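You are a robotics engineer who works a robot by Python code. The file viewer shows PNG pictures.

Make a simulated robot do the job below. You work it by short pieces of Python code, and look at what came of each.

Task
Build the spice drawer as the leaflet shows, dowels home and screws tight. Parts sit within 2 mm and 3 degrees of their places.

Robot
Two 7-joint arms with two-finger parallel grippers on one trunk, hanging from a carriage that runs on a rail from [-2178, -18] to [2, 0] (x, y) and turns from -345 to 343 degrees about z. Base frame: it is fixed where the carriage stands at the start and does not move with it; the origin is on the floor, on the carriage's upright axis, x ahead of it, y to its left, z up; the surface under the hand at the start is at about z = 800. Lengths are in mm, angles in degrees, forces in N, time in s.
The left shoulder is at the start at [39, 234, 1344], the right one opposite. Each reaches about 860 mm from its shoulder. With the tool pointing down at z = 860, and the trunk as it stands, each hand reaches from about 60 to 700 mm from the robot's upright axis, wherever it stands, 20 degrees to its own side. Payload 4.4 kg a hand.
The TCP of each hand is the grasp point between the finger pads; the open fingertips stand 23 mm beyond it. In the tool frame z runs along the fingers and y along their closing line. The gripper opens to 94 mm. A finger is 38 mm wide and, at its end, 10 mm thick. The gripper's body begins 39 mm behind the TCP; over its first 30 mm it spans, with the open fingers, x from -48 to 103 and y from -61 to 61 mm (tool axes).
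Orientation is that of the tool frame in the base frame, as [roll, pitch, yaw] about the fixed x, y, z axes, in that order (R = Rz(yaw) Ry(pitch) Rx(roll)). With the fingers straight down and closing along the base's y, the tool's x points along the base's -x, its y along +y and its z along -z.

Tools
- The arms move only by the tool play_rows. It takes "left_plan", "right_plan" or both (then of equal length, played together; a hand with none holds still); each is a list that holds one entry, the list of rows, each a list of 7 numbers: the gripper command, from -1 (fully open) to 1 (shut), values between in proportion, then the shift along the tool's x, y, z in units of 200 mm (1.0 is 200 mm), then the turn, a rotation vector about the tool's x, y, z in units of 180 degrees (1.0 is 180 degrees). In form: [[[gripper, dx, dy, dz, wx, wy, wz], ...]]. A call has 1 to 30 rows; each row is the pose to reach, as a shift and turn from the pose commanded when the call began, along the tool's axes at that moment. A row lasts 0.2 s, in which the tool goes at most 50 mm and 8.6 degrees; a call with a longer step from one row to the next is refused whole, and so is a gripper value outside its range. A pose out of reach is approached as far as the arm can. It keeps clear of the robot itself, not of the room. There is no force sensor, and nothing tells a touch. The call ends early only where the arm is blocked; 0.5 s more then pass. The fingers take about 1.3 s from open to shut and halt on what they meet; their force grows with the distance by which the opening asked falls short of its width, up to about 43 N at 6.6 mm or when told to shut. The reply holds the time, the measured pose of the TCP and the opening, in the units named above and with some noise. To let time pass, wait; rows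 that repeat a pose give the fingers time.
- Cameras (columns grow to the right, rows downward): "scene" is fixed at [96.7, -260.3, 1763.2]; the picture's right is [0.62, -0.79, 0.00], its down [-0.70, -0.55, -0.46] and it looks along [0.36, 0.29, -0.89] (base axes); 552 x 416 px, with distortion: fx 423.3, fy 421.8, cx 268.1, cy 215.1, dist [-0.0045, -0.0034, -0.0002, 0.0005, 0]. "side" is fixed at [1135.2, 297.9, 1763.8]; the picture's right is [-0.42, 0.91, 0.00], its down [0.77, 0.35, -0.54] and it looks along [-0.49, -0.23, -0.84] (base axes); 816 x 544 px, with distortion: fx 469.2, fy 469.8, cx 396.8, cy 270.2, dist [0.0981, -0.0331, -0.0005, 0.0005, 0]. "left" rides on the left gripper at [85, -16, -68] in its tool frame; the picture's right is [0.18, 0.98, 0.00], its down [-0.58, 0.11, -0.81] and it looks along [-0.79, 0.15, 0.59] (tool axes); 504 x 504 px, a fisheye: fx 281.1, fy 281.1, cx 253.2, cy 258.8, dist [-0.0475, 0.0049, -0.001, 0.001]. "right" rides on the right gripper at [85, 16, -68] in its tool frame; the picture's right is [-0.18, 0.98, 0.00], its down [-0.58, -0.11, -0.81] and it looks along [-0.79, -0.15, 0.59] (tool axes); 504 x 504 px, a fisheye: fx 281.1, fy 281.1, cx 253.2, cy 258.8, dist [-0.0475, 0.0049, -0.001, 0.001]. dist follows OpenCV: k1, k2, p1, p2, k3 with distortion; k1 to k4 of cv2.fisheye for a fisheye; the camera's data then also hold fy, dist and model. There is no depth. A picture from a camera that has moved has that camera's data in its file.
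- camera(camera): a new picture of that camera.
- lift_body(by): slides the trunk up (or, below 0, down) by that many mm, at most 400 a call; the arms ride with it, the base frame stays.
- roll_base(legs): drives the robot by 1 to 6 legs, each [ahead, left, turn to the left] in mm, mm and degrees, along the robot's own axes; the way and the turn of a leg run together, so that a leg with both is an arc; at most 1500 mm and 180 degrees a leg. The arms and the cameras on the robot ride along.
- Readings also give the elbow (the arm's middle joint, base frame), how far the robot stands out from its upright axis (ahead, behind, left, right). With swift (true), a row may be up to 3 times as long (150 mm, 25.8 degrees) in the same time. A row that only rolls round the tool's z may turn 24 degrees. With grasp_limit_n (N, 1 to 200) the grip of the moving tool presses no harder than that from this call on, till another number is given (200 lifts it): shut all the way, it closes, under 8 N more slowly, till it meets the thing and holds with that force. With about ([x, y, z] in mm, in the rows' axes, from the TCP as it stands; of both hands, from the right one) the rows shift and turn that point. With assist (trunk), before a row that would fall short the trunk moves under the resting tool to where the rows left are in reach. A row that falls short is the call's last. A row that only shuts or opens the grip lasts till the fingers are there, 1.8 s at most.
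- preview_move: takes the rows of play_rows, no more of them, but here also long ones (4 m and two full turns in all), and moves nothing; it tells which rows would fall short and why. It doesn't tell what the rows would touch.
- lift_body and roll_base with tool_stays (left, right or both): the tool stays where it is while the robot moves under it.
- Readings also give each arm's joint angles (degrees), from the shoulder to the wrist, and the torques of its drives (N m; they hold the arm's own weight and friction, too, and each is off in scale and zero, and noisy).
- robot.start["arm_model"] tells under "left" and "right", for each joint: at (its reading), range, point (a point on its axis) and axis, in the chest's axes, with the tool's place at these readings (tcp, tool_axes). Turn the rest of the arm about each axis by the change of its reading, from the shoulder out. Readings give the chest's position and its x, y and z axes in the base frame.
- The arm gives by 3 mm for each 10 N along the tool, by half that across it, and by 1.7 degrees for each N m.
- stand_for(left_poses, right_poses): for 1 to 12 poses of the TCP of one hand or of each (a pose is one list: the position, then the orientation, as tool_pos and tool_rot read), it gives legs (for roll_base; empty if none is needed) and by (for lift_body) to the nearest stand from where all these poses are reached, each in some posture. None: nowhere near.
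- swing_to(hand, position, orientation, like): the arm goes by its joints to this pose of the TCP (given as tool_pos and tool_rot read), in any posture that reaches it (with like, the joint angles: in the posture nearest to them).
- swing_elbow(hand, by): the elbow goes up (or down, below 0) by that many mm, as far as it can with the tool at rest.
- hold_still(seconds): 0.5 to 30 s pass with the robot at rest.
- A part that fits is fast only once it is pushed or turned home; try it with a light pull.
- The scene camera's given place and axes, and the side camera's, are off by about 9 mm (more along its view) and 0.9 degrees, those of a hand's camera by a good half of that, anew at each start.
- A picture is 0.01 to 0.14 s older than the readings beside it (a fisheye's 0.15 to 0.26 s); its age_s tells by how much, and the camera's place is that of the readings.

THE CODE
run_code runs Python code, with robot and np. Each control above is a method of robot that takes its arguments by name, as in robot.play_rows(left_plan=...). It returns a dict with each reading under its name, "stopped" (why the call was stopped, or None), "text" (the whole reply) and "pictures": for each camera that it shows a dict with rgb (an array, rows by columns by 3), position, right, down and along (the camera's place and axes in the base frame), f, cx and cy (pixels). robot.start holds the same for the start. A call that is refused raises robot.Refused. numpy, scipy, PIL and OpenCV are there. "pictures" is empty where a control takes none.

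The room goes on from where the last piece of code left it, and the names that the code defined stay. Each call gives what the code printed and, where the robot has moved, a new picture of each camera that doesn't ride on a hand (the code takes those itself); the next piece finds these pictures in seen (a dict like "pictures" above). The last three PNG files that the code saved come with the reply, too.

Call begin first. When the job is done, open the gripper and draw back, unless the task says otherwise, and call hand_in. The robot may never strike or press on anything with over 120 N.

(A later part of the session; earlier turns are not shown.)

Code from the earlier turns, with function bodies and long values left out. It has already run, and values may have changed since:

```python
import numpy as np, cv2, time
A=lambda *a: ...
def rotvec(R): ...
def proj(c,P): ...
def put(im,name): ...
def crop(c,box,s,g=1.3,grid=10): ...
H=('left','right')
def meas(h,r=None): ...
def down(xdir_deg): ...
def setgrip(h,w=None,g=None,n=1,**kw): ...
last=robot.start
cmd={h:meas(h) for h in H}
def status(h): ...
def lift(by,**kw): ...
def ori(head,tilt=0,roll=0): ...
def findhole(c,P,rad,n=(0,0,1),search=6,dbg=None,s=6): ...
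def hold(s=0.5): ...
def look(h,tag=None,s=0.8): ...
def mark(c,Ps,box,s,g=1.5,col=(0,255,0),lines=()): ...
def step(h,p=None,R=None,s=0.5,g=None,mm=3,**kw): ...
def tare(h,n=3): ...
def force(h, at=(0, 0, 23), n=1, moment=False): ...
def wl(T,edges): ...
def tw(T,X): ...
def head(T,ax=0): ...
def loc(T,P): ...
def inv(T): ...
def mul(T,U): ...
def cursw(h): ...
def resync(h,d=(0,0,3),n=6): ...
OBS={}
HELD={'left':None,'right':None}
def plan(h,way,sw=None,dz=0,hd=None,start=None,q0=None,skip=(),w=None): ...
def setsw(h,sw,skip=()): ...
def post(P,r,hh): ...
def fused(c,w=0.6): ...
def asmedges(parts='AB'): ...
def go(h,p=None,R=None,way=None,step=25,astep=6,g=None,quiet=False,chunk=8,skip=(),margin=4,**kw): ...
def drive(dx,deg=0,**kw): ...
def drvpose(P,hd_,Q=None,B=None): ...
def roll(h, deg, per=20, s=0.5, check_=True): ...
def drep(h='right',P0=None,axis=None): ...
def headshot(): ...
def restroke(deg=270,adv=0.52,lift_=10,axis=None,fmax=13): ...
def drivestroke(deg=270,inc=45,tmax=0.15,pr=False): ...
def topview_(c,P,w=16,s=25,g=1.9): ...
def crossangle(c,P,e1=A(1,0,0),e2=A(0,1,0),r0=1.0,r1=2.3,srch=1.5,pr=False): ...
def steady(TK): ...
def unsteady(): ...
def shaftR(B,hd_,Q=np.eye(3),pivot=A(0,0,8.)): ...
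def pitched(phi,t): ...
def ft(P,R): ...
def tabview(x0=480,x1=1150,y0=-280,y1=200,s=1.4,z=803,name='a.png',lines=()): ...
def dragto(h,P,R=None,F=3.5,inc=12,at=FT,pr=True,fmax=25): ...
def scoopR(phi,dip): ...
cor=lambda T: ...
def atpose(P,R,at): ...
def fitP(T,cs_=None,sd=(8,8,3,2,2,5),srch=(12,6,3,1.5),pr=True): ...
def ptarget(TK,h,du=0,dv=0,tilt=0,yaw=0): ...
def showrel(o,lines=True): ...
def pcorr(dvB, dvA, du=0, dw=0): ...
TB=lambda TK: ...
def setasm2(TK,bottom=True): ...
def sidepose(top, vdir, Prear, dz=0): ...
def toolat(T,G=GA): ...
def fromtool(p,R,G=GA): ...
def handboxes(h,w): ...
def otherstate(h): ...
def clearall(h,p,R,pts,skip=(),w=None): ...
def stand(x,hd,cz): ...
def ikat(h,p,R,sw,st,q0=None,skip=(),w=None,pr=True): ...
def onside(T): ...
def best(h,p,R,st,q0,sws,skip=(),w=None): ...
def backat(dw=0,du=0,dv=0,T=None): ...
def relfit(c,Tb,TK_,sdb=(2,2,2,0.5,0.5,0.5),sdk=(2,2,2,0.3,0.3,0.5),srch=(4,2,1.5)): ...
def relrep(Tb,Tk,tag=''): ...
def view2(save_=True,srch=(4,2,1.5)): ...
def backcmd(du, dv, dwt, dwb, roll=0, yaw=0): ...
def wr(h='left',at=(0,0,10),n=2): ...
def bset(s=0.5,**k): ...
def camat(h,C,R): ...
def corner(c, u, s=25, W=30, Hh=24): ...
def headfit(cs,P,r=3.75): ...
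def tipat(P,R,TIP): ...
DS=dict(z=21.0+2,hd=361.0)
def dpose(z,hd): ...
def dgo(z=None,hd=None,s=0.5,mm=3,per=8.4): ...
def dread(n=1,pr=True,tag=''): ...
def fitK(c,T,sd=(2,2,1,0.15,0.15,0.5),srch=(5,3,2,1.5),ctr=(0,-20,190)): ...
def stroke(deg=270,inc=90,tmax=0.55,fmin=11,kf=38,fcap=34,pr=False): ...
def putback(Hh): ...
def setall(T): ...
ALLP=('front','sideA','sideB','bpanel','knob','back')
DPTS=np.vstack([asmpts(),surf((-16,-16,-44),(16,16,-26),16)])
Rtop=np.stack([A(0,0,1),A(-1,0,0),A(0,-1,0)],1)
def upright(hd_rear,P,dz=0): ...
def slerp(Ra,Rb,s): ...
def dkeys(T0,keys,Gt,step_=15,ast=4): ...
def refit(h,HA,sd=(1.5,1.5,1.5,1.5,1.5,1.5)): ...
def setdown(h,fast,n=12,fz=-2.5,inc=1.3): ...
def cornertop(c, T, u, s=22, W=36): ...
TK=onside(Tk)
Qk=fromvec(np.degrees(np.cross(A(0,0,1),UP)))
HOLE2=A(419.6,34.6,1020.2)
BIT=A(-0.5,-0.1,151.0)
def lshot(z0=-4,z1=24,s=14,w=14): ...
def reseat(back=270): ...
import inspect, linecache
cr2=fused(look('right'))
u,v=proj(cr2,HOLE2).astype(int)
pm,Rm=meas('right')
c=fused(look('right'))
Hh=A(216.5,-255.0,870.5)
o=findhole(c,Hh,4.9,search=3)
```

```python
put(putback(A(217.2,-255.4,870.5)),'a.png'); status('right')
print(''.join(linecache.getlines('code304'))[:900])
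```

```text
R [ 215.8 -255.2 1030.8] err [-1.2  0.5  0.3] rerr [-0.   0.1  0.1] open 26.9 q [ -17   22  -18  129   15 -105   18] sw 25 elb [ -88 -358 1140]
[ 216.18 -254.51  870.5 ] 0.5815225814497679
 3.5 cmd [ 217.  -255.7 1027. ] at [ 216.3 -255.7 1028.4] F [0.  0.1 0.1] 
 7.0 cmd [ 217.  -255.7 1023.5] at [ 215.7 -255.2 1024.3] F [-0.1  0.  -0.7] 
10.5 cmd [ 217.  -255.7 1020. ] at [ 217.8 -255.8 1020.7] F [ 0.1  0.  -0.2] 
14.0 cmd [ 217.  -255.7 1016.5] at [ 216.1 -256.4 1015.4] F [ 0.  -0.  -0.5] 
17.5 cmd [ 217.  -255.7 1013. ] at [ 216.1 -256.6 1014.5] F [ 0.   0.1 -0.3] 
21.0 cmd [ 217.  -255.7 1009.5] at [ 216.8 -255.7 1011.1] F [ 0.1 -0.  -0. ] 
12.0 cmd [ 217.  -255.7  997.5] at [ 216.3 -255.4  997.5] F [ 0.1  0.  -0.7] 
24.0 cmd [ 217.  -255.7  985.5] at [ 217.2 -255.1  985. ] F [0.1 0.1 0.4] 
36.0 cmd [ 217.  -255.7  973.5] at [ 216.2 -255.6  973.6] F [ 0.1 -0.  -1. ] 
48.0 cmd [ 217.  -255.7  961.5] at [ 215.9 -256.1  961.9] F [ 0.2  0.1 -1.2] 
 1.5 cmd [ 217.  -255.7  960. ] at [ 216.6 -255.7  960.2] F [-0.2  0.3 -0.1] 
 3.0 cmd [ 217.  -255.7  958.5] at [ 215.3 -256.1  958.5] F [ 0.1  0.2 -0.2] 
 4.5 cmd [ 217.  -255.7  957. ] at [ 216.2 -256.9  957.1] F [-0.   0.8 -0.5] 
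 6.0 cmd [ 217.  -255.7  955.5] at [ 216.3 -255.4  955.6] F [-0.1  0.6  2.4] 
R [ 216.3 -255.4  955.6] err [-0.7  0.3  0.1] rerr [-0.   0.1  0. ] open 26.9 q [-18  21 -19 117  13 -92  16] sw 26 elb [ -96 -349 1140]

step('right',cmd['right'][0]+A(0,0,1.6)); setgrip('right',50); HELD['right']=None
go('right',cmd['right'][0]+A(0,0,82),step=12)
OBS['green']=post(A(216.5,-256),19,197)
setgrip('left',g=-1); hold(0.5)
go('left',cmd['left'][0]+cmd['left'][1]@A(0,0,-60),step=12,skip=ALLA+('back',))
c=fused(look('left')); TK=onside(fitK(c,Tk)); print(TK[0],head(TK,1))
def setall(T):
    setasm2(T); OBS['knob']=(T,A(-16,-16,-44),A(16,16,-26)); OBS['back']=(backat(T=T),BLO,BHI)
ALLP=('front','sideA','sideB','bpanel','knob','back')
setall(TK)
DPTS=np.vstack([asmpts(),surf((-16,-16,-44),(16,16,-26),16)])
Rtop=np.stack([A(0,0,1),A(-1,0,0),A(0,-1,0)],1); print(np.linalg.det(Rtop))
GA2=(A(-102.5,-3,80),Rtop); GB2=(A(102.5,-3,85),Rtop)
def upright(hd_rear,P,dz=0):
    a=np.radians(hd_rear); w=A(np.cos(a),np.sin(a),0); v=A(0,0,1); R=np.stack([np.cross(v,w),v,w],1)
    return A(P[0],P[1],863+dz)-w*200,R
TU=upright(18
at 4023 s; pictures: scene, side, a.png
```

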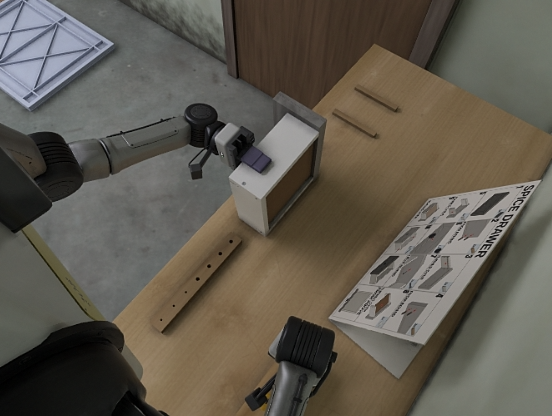

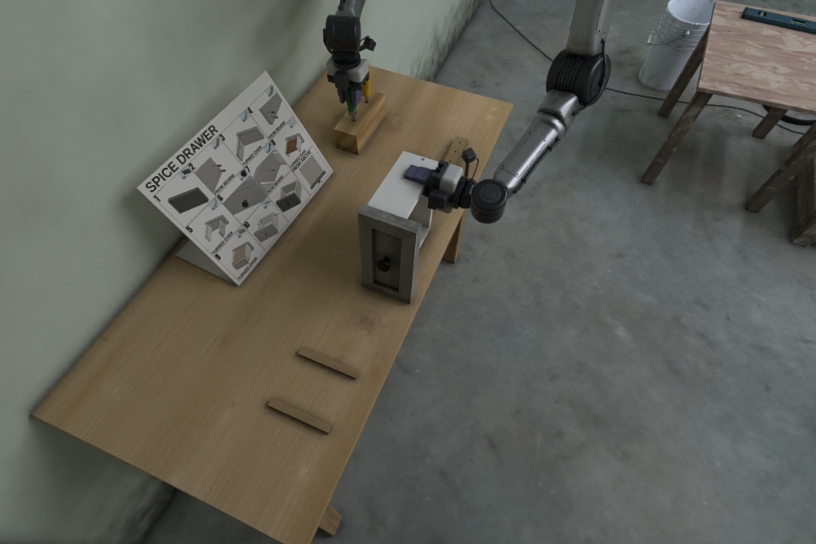

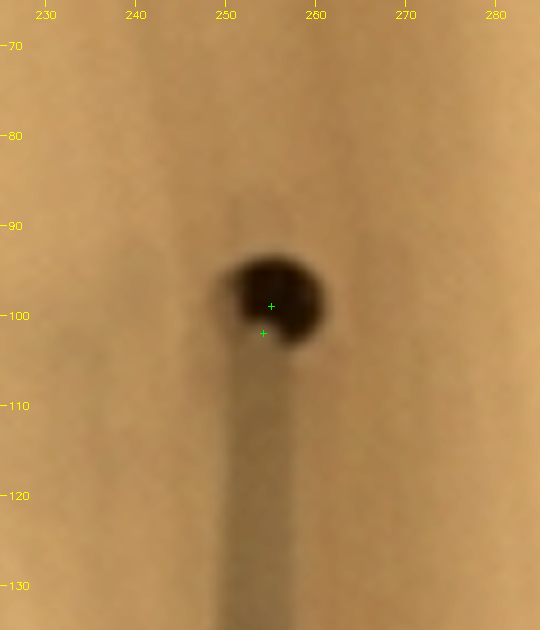

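```python
step('right',cmd['right'][0]+A(0,0,1.2)); setgrip('right',50); HELD['right']=None
go('right',cmd['right'][0]+A(0,0,82),step=12)
OBS['green']=post(A(216.5,-256),19,197)
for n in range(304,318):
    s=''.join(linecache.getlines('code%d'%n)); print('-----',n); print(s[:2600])
```

```text
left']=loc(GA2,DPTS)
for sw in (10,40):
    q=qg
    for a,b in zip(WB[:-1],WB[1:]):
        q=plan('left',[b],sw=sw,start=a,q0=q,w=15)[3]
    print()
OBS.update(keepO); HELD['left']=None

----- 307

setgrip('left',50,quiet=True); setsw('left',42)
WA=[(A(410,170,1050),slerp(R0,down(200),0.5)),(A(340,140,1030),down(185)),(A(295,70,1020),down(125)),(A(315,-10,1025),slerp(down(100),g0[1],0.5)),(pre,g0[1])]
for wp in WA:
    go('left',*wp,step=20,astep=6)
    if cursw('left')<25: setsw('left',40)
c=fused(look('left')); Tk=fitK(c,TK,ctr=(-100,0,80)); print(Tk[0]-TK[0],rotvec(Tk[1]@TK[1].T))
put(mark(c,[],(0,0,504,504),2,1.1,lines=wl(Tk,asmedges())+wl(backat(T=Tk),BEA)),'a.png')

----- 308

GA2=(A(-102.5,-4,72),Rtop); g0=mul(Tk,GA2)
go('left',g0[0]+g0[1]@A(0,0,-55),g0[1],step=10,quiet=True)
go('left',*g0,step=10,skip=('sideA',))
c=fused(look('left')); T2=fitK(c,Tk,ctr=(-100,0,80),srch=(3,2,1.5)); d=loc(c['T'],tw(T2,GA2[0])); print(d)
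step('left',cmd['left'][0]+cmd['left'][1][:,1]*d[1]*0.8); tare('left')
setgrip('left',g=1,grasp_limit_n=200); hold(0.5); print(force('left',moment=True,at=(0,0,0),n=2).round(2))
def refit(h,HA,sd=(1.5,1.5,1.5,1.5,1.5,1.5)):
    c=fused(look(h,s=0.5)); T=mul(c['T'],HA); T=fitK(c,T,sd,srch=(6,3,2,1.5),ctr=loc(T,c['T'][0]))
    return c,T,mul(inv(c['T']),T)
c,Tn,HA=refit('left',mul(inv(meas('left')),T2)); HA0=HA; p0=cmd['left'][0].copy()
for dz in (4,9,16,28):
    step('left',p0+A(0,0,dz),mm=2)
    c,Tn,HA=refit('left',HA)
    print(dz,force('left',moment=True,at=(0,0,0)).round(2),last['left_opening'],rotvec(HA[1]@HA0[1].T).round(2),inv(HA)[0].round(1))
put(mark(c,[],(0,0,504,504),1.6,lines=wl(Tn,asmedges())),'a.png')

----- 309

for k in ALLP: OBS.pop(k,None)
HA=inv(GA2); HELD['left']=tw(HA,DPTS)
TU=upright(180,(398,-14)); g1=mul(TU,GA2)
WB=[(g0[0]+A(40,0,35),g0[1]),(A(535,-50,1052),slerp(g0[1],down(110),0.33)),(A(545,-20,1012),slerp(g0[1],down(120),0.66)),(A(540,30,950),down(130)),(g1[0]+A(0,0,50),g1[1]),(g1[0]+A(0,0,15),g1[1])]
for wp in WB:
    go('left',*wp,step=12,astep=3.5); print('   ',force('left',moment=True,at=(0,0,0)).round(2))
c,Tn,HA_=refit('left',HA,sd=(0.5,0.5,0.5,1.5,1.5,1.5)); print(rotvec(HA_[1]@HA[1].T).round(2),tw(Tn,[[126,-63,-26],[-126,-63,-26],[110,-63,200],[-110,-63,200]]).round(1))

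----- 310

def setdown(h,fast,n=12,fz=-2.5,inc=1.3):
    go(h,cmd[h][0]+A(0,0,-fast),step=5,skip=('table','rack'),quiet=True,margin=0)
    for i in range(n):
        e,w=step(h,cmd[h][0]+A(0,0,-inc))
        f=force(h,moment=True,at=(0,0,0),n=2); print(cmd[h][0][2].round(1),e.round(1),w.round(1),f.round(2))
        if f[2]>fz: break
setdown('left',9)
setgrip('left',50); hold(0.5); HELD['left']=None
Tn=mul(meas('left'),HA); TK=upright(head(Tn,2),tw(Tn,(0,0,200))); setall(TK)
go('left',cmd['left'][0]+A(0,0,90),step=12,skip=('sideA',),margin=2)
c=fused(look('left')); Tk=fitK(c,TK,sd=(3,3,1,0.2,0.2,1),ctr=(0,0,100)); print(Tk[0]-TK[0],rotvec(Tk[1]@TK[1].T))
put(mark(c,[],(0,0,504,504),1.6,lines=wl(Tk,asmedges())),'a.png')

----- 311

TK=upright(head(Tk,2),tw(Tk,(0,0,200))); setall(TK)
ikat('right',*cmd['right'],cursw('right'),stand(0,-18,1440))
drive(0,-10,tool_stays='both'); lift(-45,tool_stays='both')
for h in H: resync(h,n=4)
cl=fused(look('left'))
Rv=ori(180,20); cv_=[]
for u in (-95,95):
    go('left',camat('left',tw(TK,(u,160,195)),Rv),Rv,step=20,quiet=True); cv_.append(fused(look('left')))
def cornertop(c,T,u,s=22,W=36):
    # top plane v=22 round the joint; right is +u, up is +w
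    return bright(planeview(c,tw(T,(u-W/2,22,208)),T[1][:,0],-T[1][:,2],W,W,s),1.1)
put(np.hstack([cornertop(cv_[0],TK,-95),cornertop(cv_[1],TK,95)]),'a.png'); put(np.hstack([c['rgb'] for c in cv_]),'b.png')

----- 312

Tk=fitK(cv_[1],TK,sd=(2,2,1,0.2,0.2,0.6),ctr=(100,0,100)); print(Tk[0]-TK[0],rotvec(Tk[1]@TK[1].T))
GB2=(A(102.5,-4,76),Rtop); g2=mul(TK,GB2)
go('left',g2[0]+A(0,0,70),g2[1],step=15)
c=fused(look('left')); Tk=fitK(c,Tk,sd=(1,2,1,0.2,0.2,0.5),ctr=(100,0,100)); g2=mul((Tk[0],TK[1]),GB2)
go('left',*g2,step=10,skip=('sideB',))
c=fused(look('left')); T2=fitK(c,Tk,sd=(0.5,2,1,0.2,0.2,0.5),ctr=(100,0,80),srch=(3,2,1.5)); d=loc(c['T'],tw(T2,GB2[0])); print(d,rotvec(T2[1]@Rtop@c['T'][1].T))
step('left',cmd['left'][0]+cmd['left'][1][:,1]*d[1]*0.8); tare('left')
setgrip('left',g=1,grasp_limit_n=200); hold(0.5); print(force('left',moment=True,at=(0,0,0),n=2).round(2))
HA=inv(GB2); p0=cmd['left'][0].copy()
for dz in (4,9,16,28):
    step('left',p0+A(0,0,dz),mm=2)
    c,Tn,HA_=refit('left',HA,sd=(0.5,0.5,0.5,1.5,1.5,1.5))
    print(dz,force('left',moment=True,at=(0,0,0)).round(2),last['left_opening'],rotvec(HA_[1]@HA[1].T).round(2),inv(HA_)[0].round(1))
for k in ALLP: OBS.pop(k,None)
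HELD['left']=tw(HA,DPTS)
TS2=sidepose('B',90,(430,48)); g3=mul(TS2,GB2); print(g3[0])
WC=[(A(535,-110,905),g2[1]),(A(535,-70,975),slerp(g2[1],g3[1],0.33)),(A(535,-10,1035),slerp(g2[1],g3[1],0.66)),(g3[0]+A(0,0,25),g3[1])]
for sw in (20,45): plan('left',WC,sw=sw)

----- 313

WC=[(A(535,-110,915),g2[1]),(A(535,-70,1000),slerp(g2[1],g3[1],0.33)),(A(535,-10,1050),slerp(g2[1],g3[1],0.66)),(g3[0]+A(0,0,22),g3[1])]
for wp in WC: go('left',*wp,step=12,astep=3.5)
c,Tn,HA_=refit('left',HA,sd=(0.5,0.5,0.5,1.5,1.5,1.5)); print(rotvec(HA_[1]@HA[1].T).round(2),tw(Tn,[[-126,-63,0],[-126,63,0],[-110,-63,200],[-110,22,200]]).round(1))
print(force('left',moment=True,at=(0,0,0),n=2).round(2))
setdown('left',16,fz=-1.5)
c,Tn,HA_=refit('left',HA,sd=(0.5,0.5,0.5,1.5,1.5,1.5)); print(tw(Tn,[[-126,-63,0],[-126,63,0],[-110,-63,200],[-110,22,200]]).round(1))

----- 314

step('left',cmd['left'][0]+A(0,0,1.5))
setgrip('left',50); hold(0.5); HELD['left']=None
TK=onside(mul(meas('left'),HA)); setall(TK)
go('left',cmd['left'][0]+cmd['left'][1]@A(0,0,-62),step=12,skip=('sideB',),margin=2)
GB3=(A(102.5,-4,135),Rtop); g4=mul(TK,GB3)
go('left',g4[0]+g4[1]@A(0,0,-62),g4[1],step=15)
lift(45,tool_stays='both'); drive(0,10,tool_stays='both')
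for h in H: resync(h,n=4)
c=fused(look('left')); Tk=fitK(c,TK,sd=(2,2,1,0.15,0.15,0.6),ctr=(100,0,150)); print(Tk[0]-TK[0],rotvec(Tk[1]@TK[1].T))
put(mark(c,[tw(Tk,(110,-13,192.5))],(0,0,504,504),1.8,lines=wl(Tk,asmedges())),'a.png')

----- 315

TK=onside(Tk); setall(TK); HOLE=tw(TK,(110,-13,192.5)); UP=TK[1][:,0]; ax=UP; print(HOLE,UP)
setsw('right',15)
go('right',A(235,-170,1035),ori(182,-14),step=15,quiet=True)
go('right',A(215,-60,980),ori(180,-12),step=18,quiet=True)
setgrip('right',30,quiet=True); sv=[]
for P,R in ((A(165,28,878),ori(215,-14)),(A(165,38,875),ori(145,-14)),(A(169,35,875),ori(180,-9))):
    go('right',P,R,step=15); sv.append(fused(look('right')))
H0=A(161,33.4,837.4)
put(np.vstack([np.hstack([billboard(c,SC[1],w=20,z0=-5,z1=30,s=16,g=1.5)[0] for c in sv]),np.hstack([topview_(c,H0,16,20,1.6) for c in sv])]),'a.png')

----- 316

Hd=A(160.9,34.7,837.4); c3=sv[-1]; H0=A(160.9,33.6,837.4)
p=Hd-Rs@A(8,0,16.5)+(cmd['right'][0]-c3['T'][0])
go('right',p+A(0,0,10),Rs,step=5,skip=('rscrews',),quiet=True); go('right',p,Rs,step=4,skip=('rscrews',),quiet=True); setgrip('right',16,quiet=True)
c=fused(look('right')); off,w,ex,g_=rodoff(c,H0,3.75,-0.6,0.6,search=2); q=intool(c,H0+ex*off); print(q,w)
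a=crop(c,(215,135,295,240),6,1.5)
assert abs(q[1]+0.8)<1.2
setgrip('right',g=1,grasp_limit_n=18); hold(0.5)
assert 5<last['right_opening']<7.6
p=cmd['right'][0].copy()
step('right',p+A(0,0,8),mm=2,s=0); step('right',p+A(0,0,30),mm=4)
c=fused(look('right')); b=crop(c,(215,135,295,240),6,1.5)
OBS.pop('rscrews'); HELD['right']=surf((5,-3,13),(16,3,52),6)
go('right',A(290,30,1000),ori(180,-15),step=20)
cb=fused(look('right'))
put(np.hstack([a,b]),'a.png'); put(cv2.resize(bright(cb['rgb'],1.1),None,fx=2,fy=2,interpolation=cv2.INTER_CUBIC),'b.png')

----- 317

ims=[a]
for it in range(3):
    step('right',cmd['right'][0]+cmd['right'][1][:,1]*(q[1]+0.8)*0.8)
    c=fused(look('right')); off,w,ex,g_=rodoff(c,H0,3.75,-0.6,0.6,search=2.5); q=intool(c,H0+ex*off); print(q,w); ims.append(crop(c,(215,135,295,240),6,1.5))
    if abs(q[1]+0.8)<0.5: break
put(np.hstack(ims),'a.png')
at 4028 s; pictures: scene, side
```

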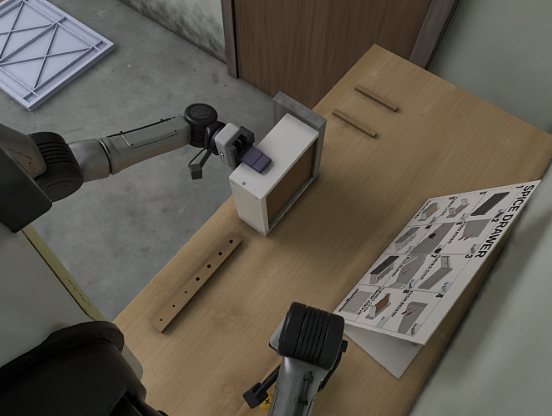

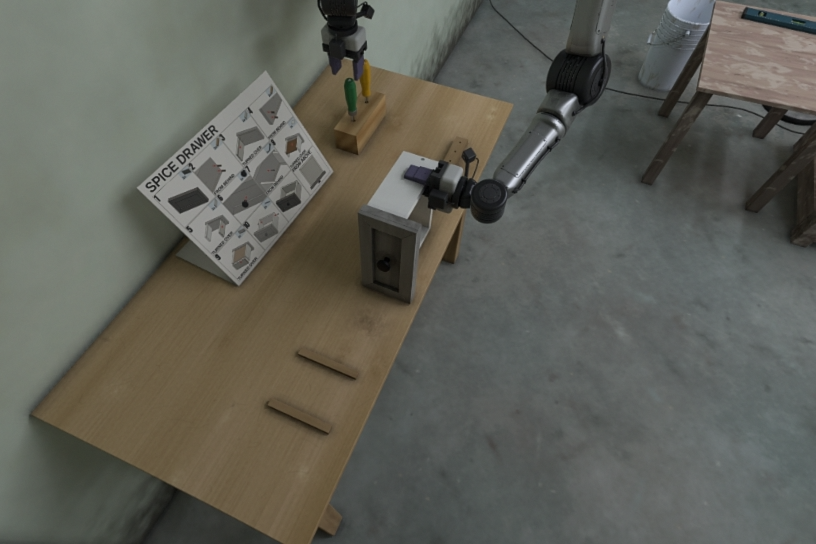

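```python
go('right',A(225,-262,1042),ori(182,-14),step=12)
if cursw('right')>24: setsw('right',15)
status('right'); status('left')
print(force('left',moment=True,at=(0,0,0),n=2).round(2))
setgrip('left',50); hold(0.5); HELD['left']=None
go('left',cmd['left'][0]+cmd['left'][1]@A(0,0,-62),step=12,skip=('sideB','back'),margin=2)
c=fused(look('left')); Tk=fitK(c,TK,sd=(2,2,1,0.15,0.15,0.8),ctr=(100,0,150)); print(Tk[0]-TK[0],rotvec(Tk[1]@TK[1].T))
put(mark(c,[],(0,0,504,504),1.8,lines=wl(Tk,asmedges())),'a.png')
ikat('right',*cmd['right'],cursw('right'),stand(0,-18,1440))
```

```text
R [ 226.1 -261.2 1042.2] err [1.1 0.8 0.2] rerr [-0.2 -0.   0.1] open 49.8 q [-23  24 -15 133  11 -90  17] sw 28 elb [-120 -363 1151]
sw 28 -> 21
R [ 225.9 -260.9 1042. ] err [0.9 1.1 0. ] rerr [-0.1 -0.   0.1] open 49.8 q [-24  18 -11 133   9 -91  10] sw 21 elb [-128 -325 1144]
L [ 475.9   43.  1015.6] err [-0.1 -0.1 -2.5] rerr [-0.1 -0.1 -0. ] open 14.8 q [ 11  12 -14  67 109 -74 -20] sw 21 elb [ 179  283 1127]
[-4.34 -0.42  0.7   0.48 -0.1   0.6 ]
L [ 475.8   43.6 1018.8] err [-0.2  0.5  0.7] rerr [-0.1 -0.1 -0. ] open 49.8 q [ 11  12 -14  67 109 -74 -20] sw 22 elb [ 177  283 1127]
L [ 474.6  105.9 1016.4] err [-1.   0.8 -1.7] rerr [ 0.  -0.1 -0. ] open 49.8 q [ 10  17 -10  66 112 -80 -21] sw 28 elb [ 174  312 1134]
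[-0.56 -0.12  0.65] [-0.24 -0.1  -0.1 ]
r [ 225. -262. 1042.] sw 20.795847831092573 res 0 q [ -12   20  -22  135   12 -102   12] lim 9 elb [-112. -336. 1086.] fing-green 20
at 4034 s; pictures: scene, side, a.png
```

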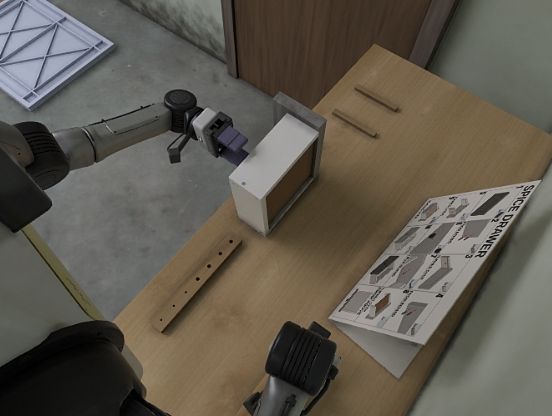

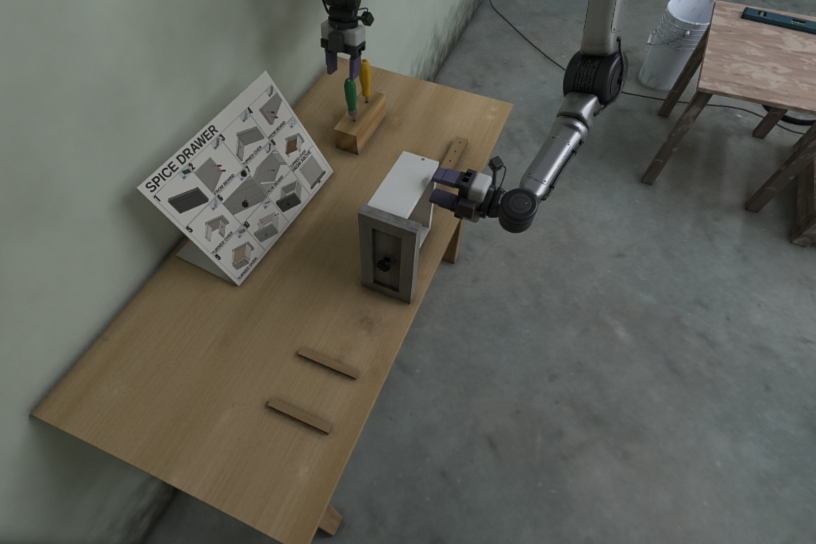

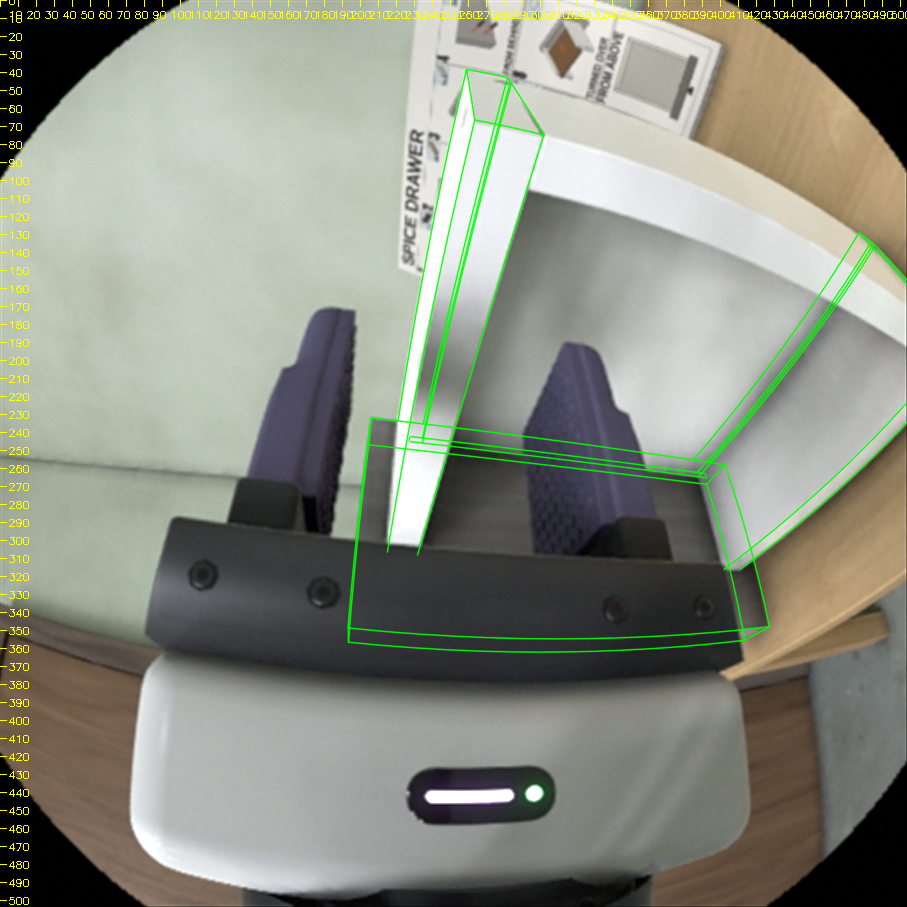

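```python
TK=onside(Tk); setall(TK)
drive(0,-10,tool_stays='both'); lift(-45,tool_stays='both')
for h in H: resync(h,n=4)
status('right'); status('left')
GB2=(A(102.5,-4,76),Rtop); g3=mul(TK,GB2)
go('left',g3[0]+g3[1]@A(0,0,-62),g3[1],step=15)
c=fused(look('left')); Tk=fitK(c,TK,sd=(2,2,1,0.15,0.15,0.6),ctr=(100,0,100)); print(Tk[0]-TK[0],rotvec(Tk[1]@TK[1].T))
put(mark(c,[],(0,0,504,504),1.6,lines=wl(Tk,asmedges())),'a.png')
```

```text
['time: 4035.9', 'trunk travel left (down, up): [-621.0, 149.0]', 'robot x, y, heading: [-3.7, -0.9, -17.9]', 'stands out: [455.0, 106.0, 453.0, 397.0]', 'chest position: [-2.8, -0.3, 1484.8]', 'chest axes: [[0.952, -0.306, -0.0002], [0.306, 0.952, -0.0001], [0.0002, 0.0, 1.0]]']
L [ 474.1  106.4 1017.1] err [-1.5  1.3 -1. ] rerr [ 0.1 -0.1  0.2] open 49.8 q [  0  21  -2  74 116 -76 -21] sw 35 elb [ 175  330 1136]
R [ 224.6 -260.6 1042.5] err [-0.4  1.4  0.5] rerr [-0.2 -0.   0.1] open 49.8 q [-15  16 -19 129   8 -94   6] sw 15 elb [-130 -302 1125]
L [ 474.2  106.4 1017.1] err [-1.4  1.3 -1. ] rerr [ 0.1 -0.1  0.2] open 49.8 q [ -3  23  -1  84 116 -74 -14] sw 36 elb [ 168  347 1095]
R [ 224.8 -260.6 1042.8] err [-0.2  1.4  0.8] rerr [-0.2 -0.   0.1] open 49.8 q [ -13   16  -19  135    9 -103    7] sw 15 elb [-115 -306 1081]
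resync [-0.77  0.86  0.1   0.07 -0.11  0.22] [0.34 0.27 0.26]
resync [-0.4   0.66  0.52 -0.24  0.01  0.07] [0.37 0.6  0.62]
R [ 223.6 -260.2 1041.6] err [-1.   1.1 -0.9] rerr [ 0. -0. -0.] open 49.8 q [ -13   16  -19  135    9 -103    7] sw 15 elb [-117 -304 1081]
L [ 475.2  106.5 1017.5] err [ 0.3  0.5 -0.7] rerr [ 0. -0. -0.] open 49.8 q [ -3  23  -1  84 116 -74 -14] sw 36 elb [ 165  345 1095]
L [ 535.4  106.  1021.2] err [ 1.1  1.1 -0.5] rerr [ 0.1 -0.1  0.3] open 49.8 q [  7  23  -2  73 116 -77 -14] sw 33 elb [ 220  327 1104]
[ 0.2  -0.26  0.41] [-0.16 -0.1  -0.01]
at 4049 s; pictures: scene, side, a.png
```

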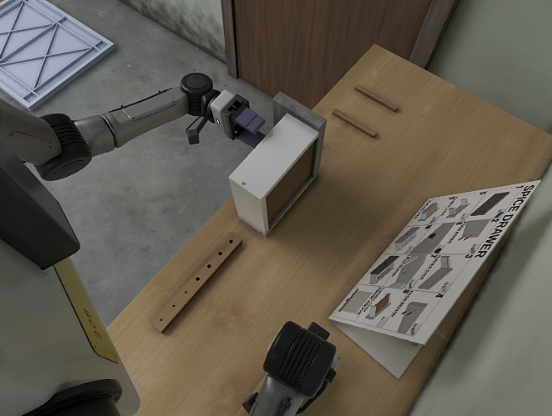

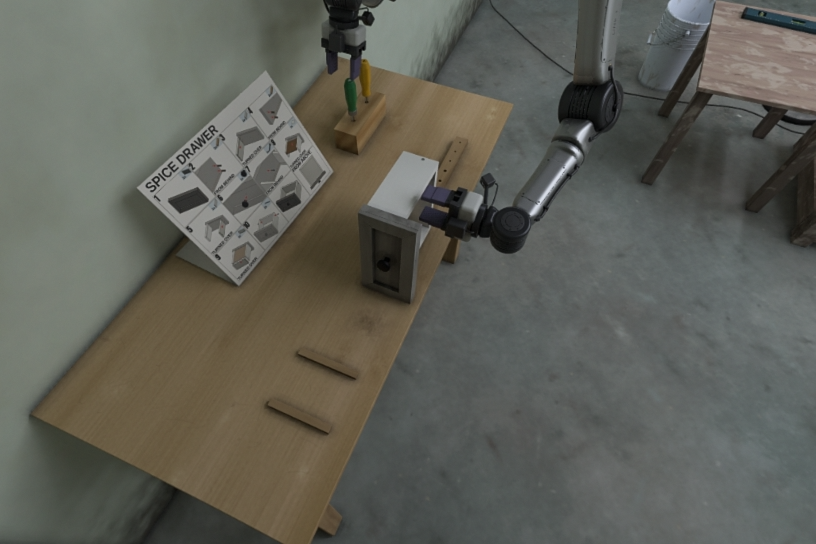

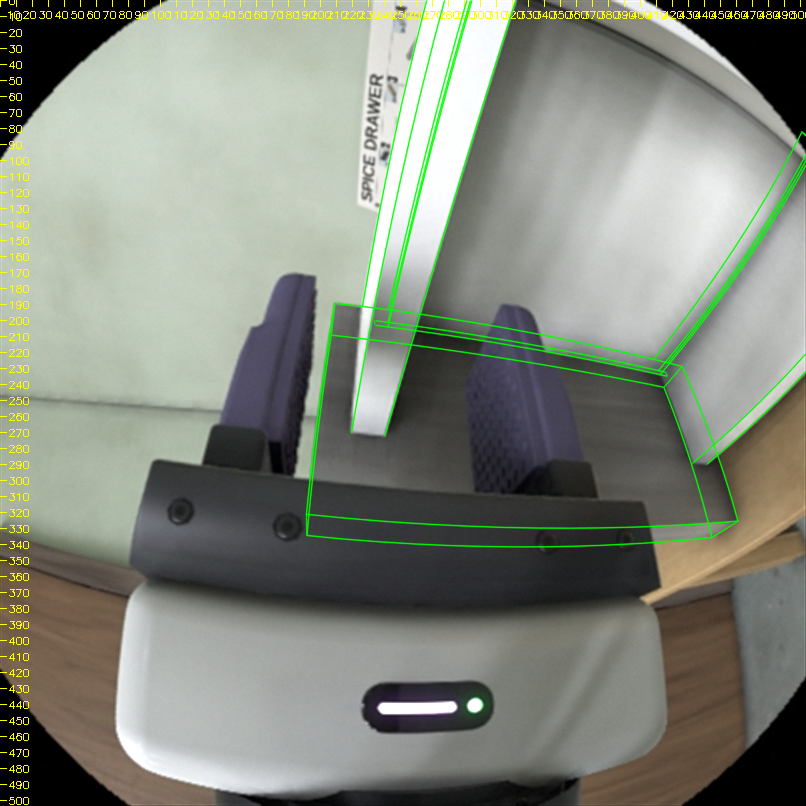

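```python
g3=mul(onside(Tk),GB2)
go('left',*g3,step=10,skip=('sideB',))
c=fused(look('left')); T2=fitK(c,Tk,sd=(2,1,1,0.15,0.15,0.5),ctr=(100,0,80),srch=(3,2,1.5)); d=loc(c['T'],tw(T2,GB2[0])); print(d,rotvec(T2[1]@Rtop@c['T'][1].T))
assert abs(d[1])<3
step('left',cmd['left'][0]+cmd['left'][1][:,1]*d[1]*0.8); tare('left')
setgrip('left',g=1,grasp_limit_n=200); hold(0.5); print(force('left',moment=True,at=(0,0,0),n=2).round(2))
assert 13<last['left_opening']<16.5
HA=inv(GB2); p0=cmd['left'][0].copy()
for dz in (4,9,16,26):
    step('left',p0+A(0,0,dz),mm=2)
    c,Tn,HA_=refit('left',HA,sd=(0.5,0.5,0.5,1.5,1.5,1.5))
    print(dz,force('left',moment=True,at=(0,0,0)).round(2),last['left_opening'],rotvec(HA_[1]@HA[1].T).round(2),inv(HA_)[0].round(1))
for k in ALLP: OBS.pop(k,None)
HELD['left']=tw(HA,DPTS)
TU=upright(180,(398,-14)); g2=mul(TU,GB2); print(g2[0])
WD=[(A(535,-10,1050),slerp(g2[1],g3[1],0.66)),(A(535,-70,1000),slerp(g2[1],g3[1],0.33)),(A(532,-112,915),g2[1]),(g2[0]+A(0,0,18),g2[1])]
plan('left',WD,sw=cursw('left'))
```

```text
L [ 534.3   43.1 1020.8] err [-0.6  0.8 -0.9] rerr [ 0.1 -0.1 -0.2] open 49.8 q [ 10  18  -6  73 112 -72 -13] sw 27 elb [ 230  293 1094]
[ 0.28 -0.32 -0.36] [-0.18 -0.02  0.08]
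L [ 535.2   43.6 1021.3] err [ 0.3  1.3 -0.7] rerr [ 0.  -0.1 -0.2] open 14.7 q [ 10  18  -6  73 112 -72 -13] sw 27 elb [ 228  289 1096]
[ 0.3  -0.35  1.66 -0.06  0.01 -0.13]
4 [ -0.43   0.06 -10.81   0.09   0.26   0.08] 14.5 [ 0.32 -0.58  0.31] [101.9  -5.1  73.6]
WARN cmd off [-1.3  0.7 -3.1]
9 [  0.26  -0.08 -11.3   -0.     0.33  -0.03] 14.5 [ 0.69 -1.35  0.35] [101.6  -6.2  71.3]
16 [  0.52  -0.77 -11.76  -0.04   0.32  -0.1 ] 14.5 [ 0.33 -0.59  0.29] [101.9  -5.2  73.7]
26 [ -0.18  -0.63 -11.01   0.05   0.31  -0.03] 14.5 [ 0.31 -0.59  0.29] [101.9  -5.1  73.6]
[ 522.  -116.5  859. ]
[('held-table', 20), ('held-rack', 31), ('fing-table', 56)] res 0 lim [ 75  22 104  46  57  32 122] q [ 34  -1 -43  48  22 -76  50]
at 4065 s; pictures: scene, side
```

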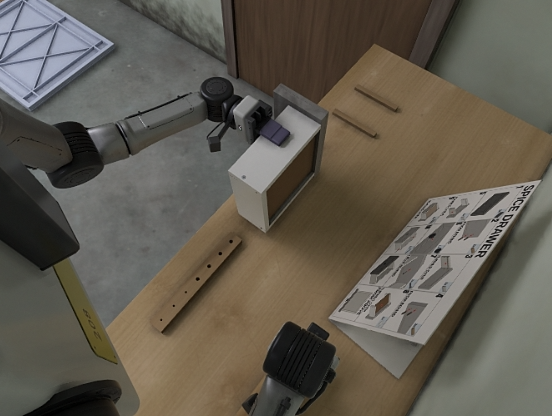

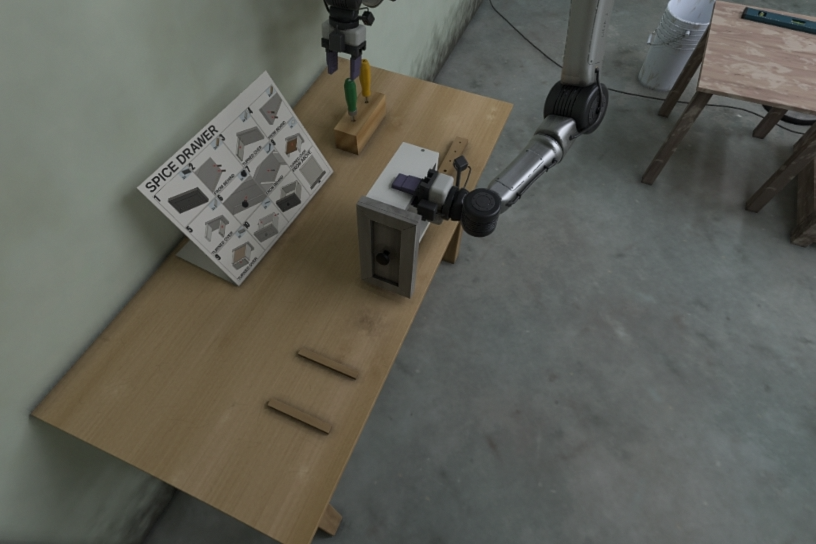

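```python
TU=upright(180,(403,-24)); g2=mul(TU,GB2); print(g2[0])
WD=[(A(535,-10,1052),slerp(g2[1],g3[1],0.66)),(A(535,-70,1000),slerp(g2[1],g3[1],0.33)),(A(532,-118,920),g2[1]),(g2[0]+A(0,0,20),g2[1])]
plan('left',WD,sw=cursw('left'))
for wp in WD:
    go('left',*wp,step=12,astep=3.5); print('   ',force('left',moment=True,at=(0,0,0)).round(2))
c,Tn,HA_=refit('left',HA,sd=(0.5,0.5,0.5,1.5,1.5,1.5)); print(rotvec(HA_[1]@HA[1].T).round(2),tw(Tn,[[126,-63,-26],[-126,-63,-26],[110,-63,200],[-110,-63,200]]).round(1))
```

```text
[ 527.  -126.5  859. ]
[('held-table', 22), ('held-rack', 27), ('fing-table', 58)] res 0 lim [ 75  20 104  43  57  31 121] q [ 36  -3 -43  45  23 -75  50]
L [ 533.8  -10.1 1052.6] err [-1.2 -0.1  0.6] rerr [ 0.2  0.  -0.1] open 14.5 q [ 16  26 -22  93  79 -61  26] sw 38 elb [ 271  320 1119]
    [  1.58  -0.77 -11.21  -0.36   0.49  -0.26]
L [536.1 -68.9 999.9] err [ 1.1  1.1 -0.1] rerr [-0.1 -0.   0.1] open 14.6 q [ 28  20 -38  85  50 -72  49] sw 38 elb [ 318  256 1132]
    [  0.49   0.33 -11.25  -0.94   0.33  -0.06]
L [ 532.8 -117.2  919.8] err [ 0.8  0.8 -0.2] rerr [-0.4  0.  -0.2] open 14.6 q [ 38   4 -52  57  32 -81  56] sw 39 elb [ 342  138 1154]
    [  0.85   1.58 -10.57  -1.33   0.25  -0.01]
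L [ 528.4 -126.2  878.4] err [ 1.4  0.3 -0.6] rerr [ 0.1 -0.2 -0.1] open 14.6 q [ 38   0 -52  45  30 -74  54] sw 37 elb [ 336  112 1158]
    [-0.9   3.64 -9.96 -1.75  0.03 -0.01]
[ 0.4  -0.1   0.04] [[ 628.4 -150.7  820.6]
 [ 629.   101.3  819.1]
 [ 402.4 -134.2  819.3]
 [ 402.9   85.8  818.1]]
at 4076 s; pictures: scene, side
```

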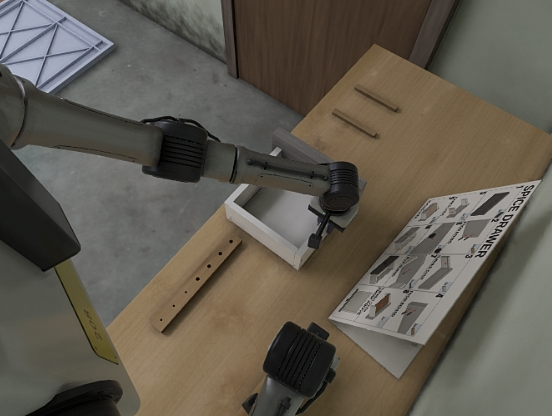

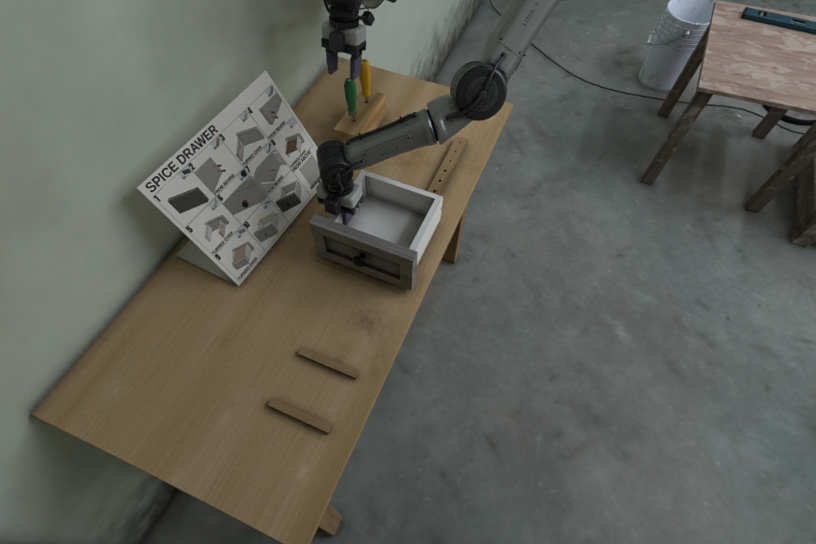

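```python
setdown('left',13)
setgrip('left',50); hold(0.5); HELD['left']=None
Tn=mul(meas('left'),HA); TK=upright(head(Tn,2),tw(Tn,(0,0,200))); setall(TK)
go('left',cmd['left'][0]+A(0,0,90),step=12,skip=('sideB',),margin=2)
c=fused(look('left')); Tk=fitK(c,TK,sd=(3,3,1,0.2,0.2,1),ctr=(0,0,100)); print(Tk[0]-TK[0],rotvec(Tk[1]@TK[1].T))
put(mark(c,[],(0,0,504,504),1.6,lines=wl(Tk,asmedges())),'a.png')
```

```text
864.7 [ 0.7  1.  -1.6] [ 0.1 -0.  -0.1] [-1.8   3.19 -8.65 -1.56 -0.14  0.01]
863.4 [ 0.4  0.3 -2.3] [ 0.1 -0.  -0.1] [ -0.59   2.61 -10.03  -1.48   0.1    0.02]
862.1 [-0.2  2.1 -0.8] [ 0.1 -0.  -0.1] [-3.27  5.08 -7.68 -1.86 -0.37  0.04]
860.8 [ 0.7  1.3 -1. ] [ 0.2 -0.1 -0.1] [-0.12  1.76 -9.96 -1.27  0.13  0.01]
859.5 [0.5 0.4 0.3] [ 0.3 -0.1 -0.1] [-4.24  5.89 -4.86 -1.95 -0.6   0.03]
858.2 [0.6 0.2 1.6] [ 0.2 -0.1 -0.1] [ 0.23  1.49 -5.38 -0.99  0.25  0.03]
856.9 [ 1.4 -0.6  2.6] [ 0.2 -0.1 -0.1] [ 1.89 -0.57 -2.84 -0.51  0.68  0.07]
855.6 [ 1.6 -0.7  3.9] [ 0.2 -0.1 -0.1] [-4.91  5.77  6.76 -1.88 -0.25 -0.06]
L [ 528.7 -125.7  855. ] err [ 1.7  0.8 -0.6] rerr [ 0.3 -0.1 -0.1] open 50.0 q [ 39  -3 -52  36  30 -68  51] sw 37 elb [ 330   91 1165]
L [ 527.7 -124.6  945.9] err [0.7 1.9 0.3] rerr [ 0.2 -0.2 -0.1] open 50.0 q [ 39   5 -53  62  32 -86  59] sw 39 elb [ 348  143 1157]
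[-0.42 -0.79  1.05] [ 0.02 -0.1   0.19]
at 4094 s; pictures: scene, side, a.png
```

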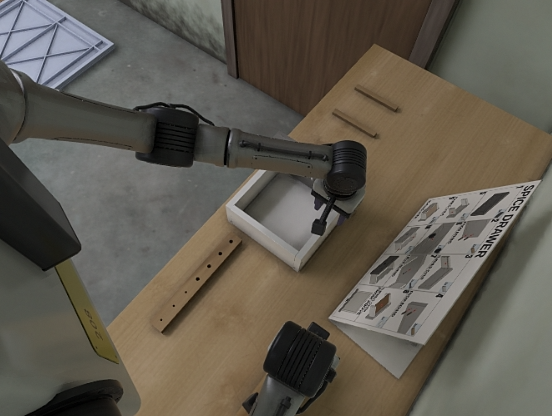

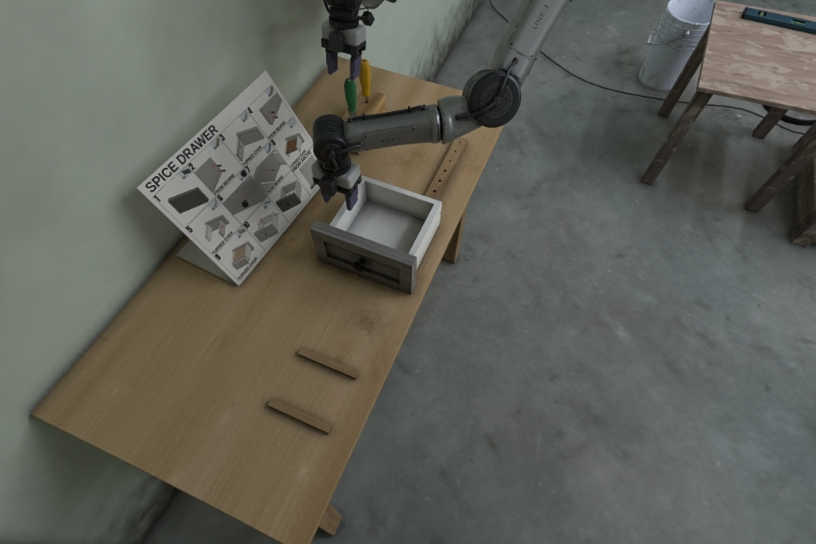

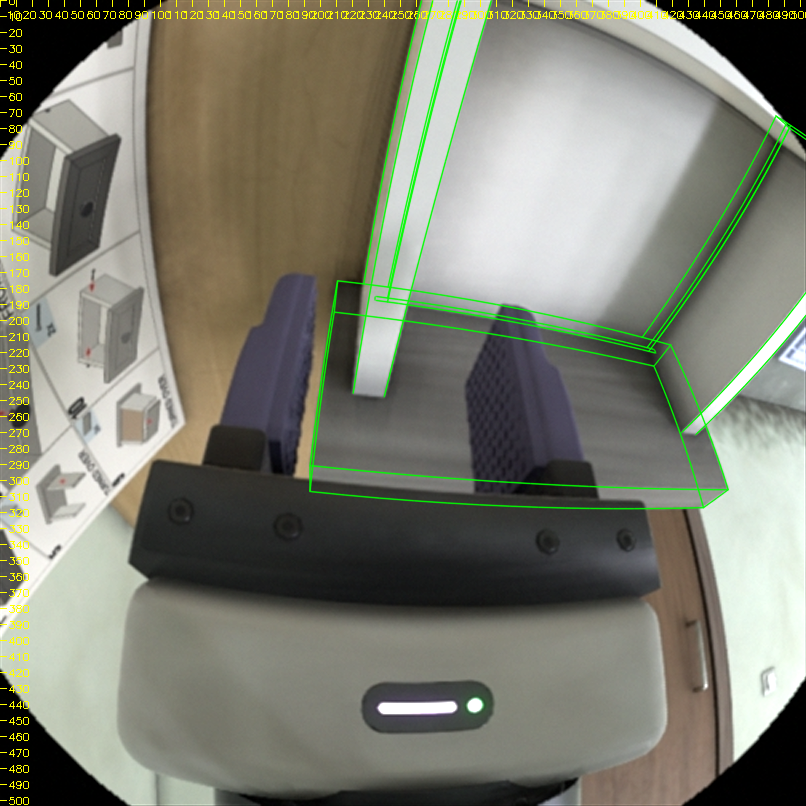

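```python
TK=upright(head(Tk,2),tw(Tk,(0,0,200))); setall(TK)
Rv=ori(180,20); cv_=[]
for u in (95,-95):
    go('left',camat('left',tw(TK,(u,160,195)),Rv),Rv,step=20,quiet=True); cv_.append(fused(look('left')))
put(np.hstack([cornertop(cv_[1],TK,-95),cornertop(cv_[0],TK,95)]),'a.png'); put(np.hstack([c['rgb'] for c in cv_]),'b.png')
status('left')
```

```text
L [471.6  87.6 922.4] err [ 0.9  1.2 -0.5] rerr [ 0.3 -0.1 -0.1] open 50.0 q [ 23  28 -42  82  51 -97  49] sw 50 elb [ 300  314 1138]
at 4100 s; pictures: scene, side, a.png, b.png
```

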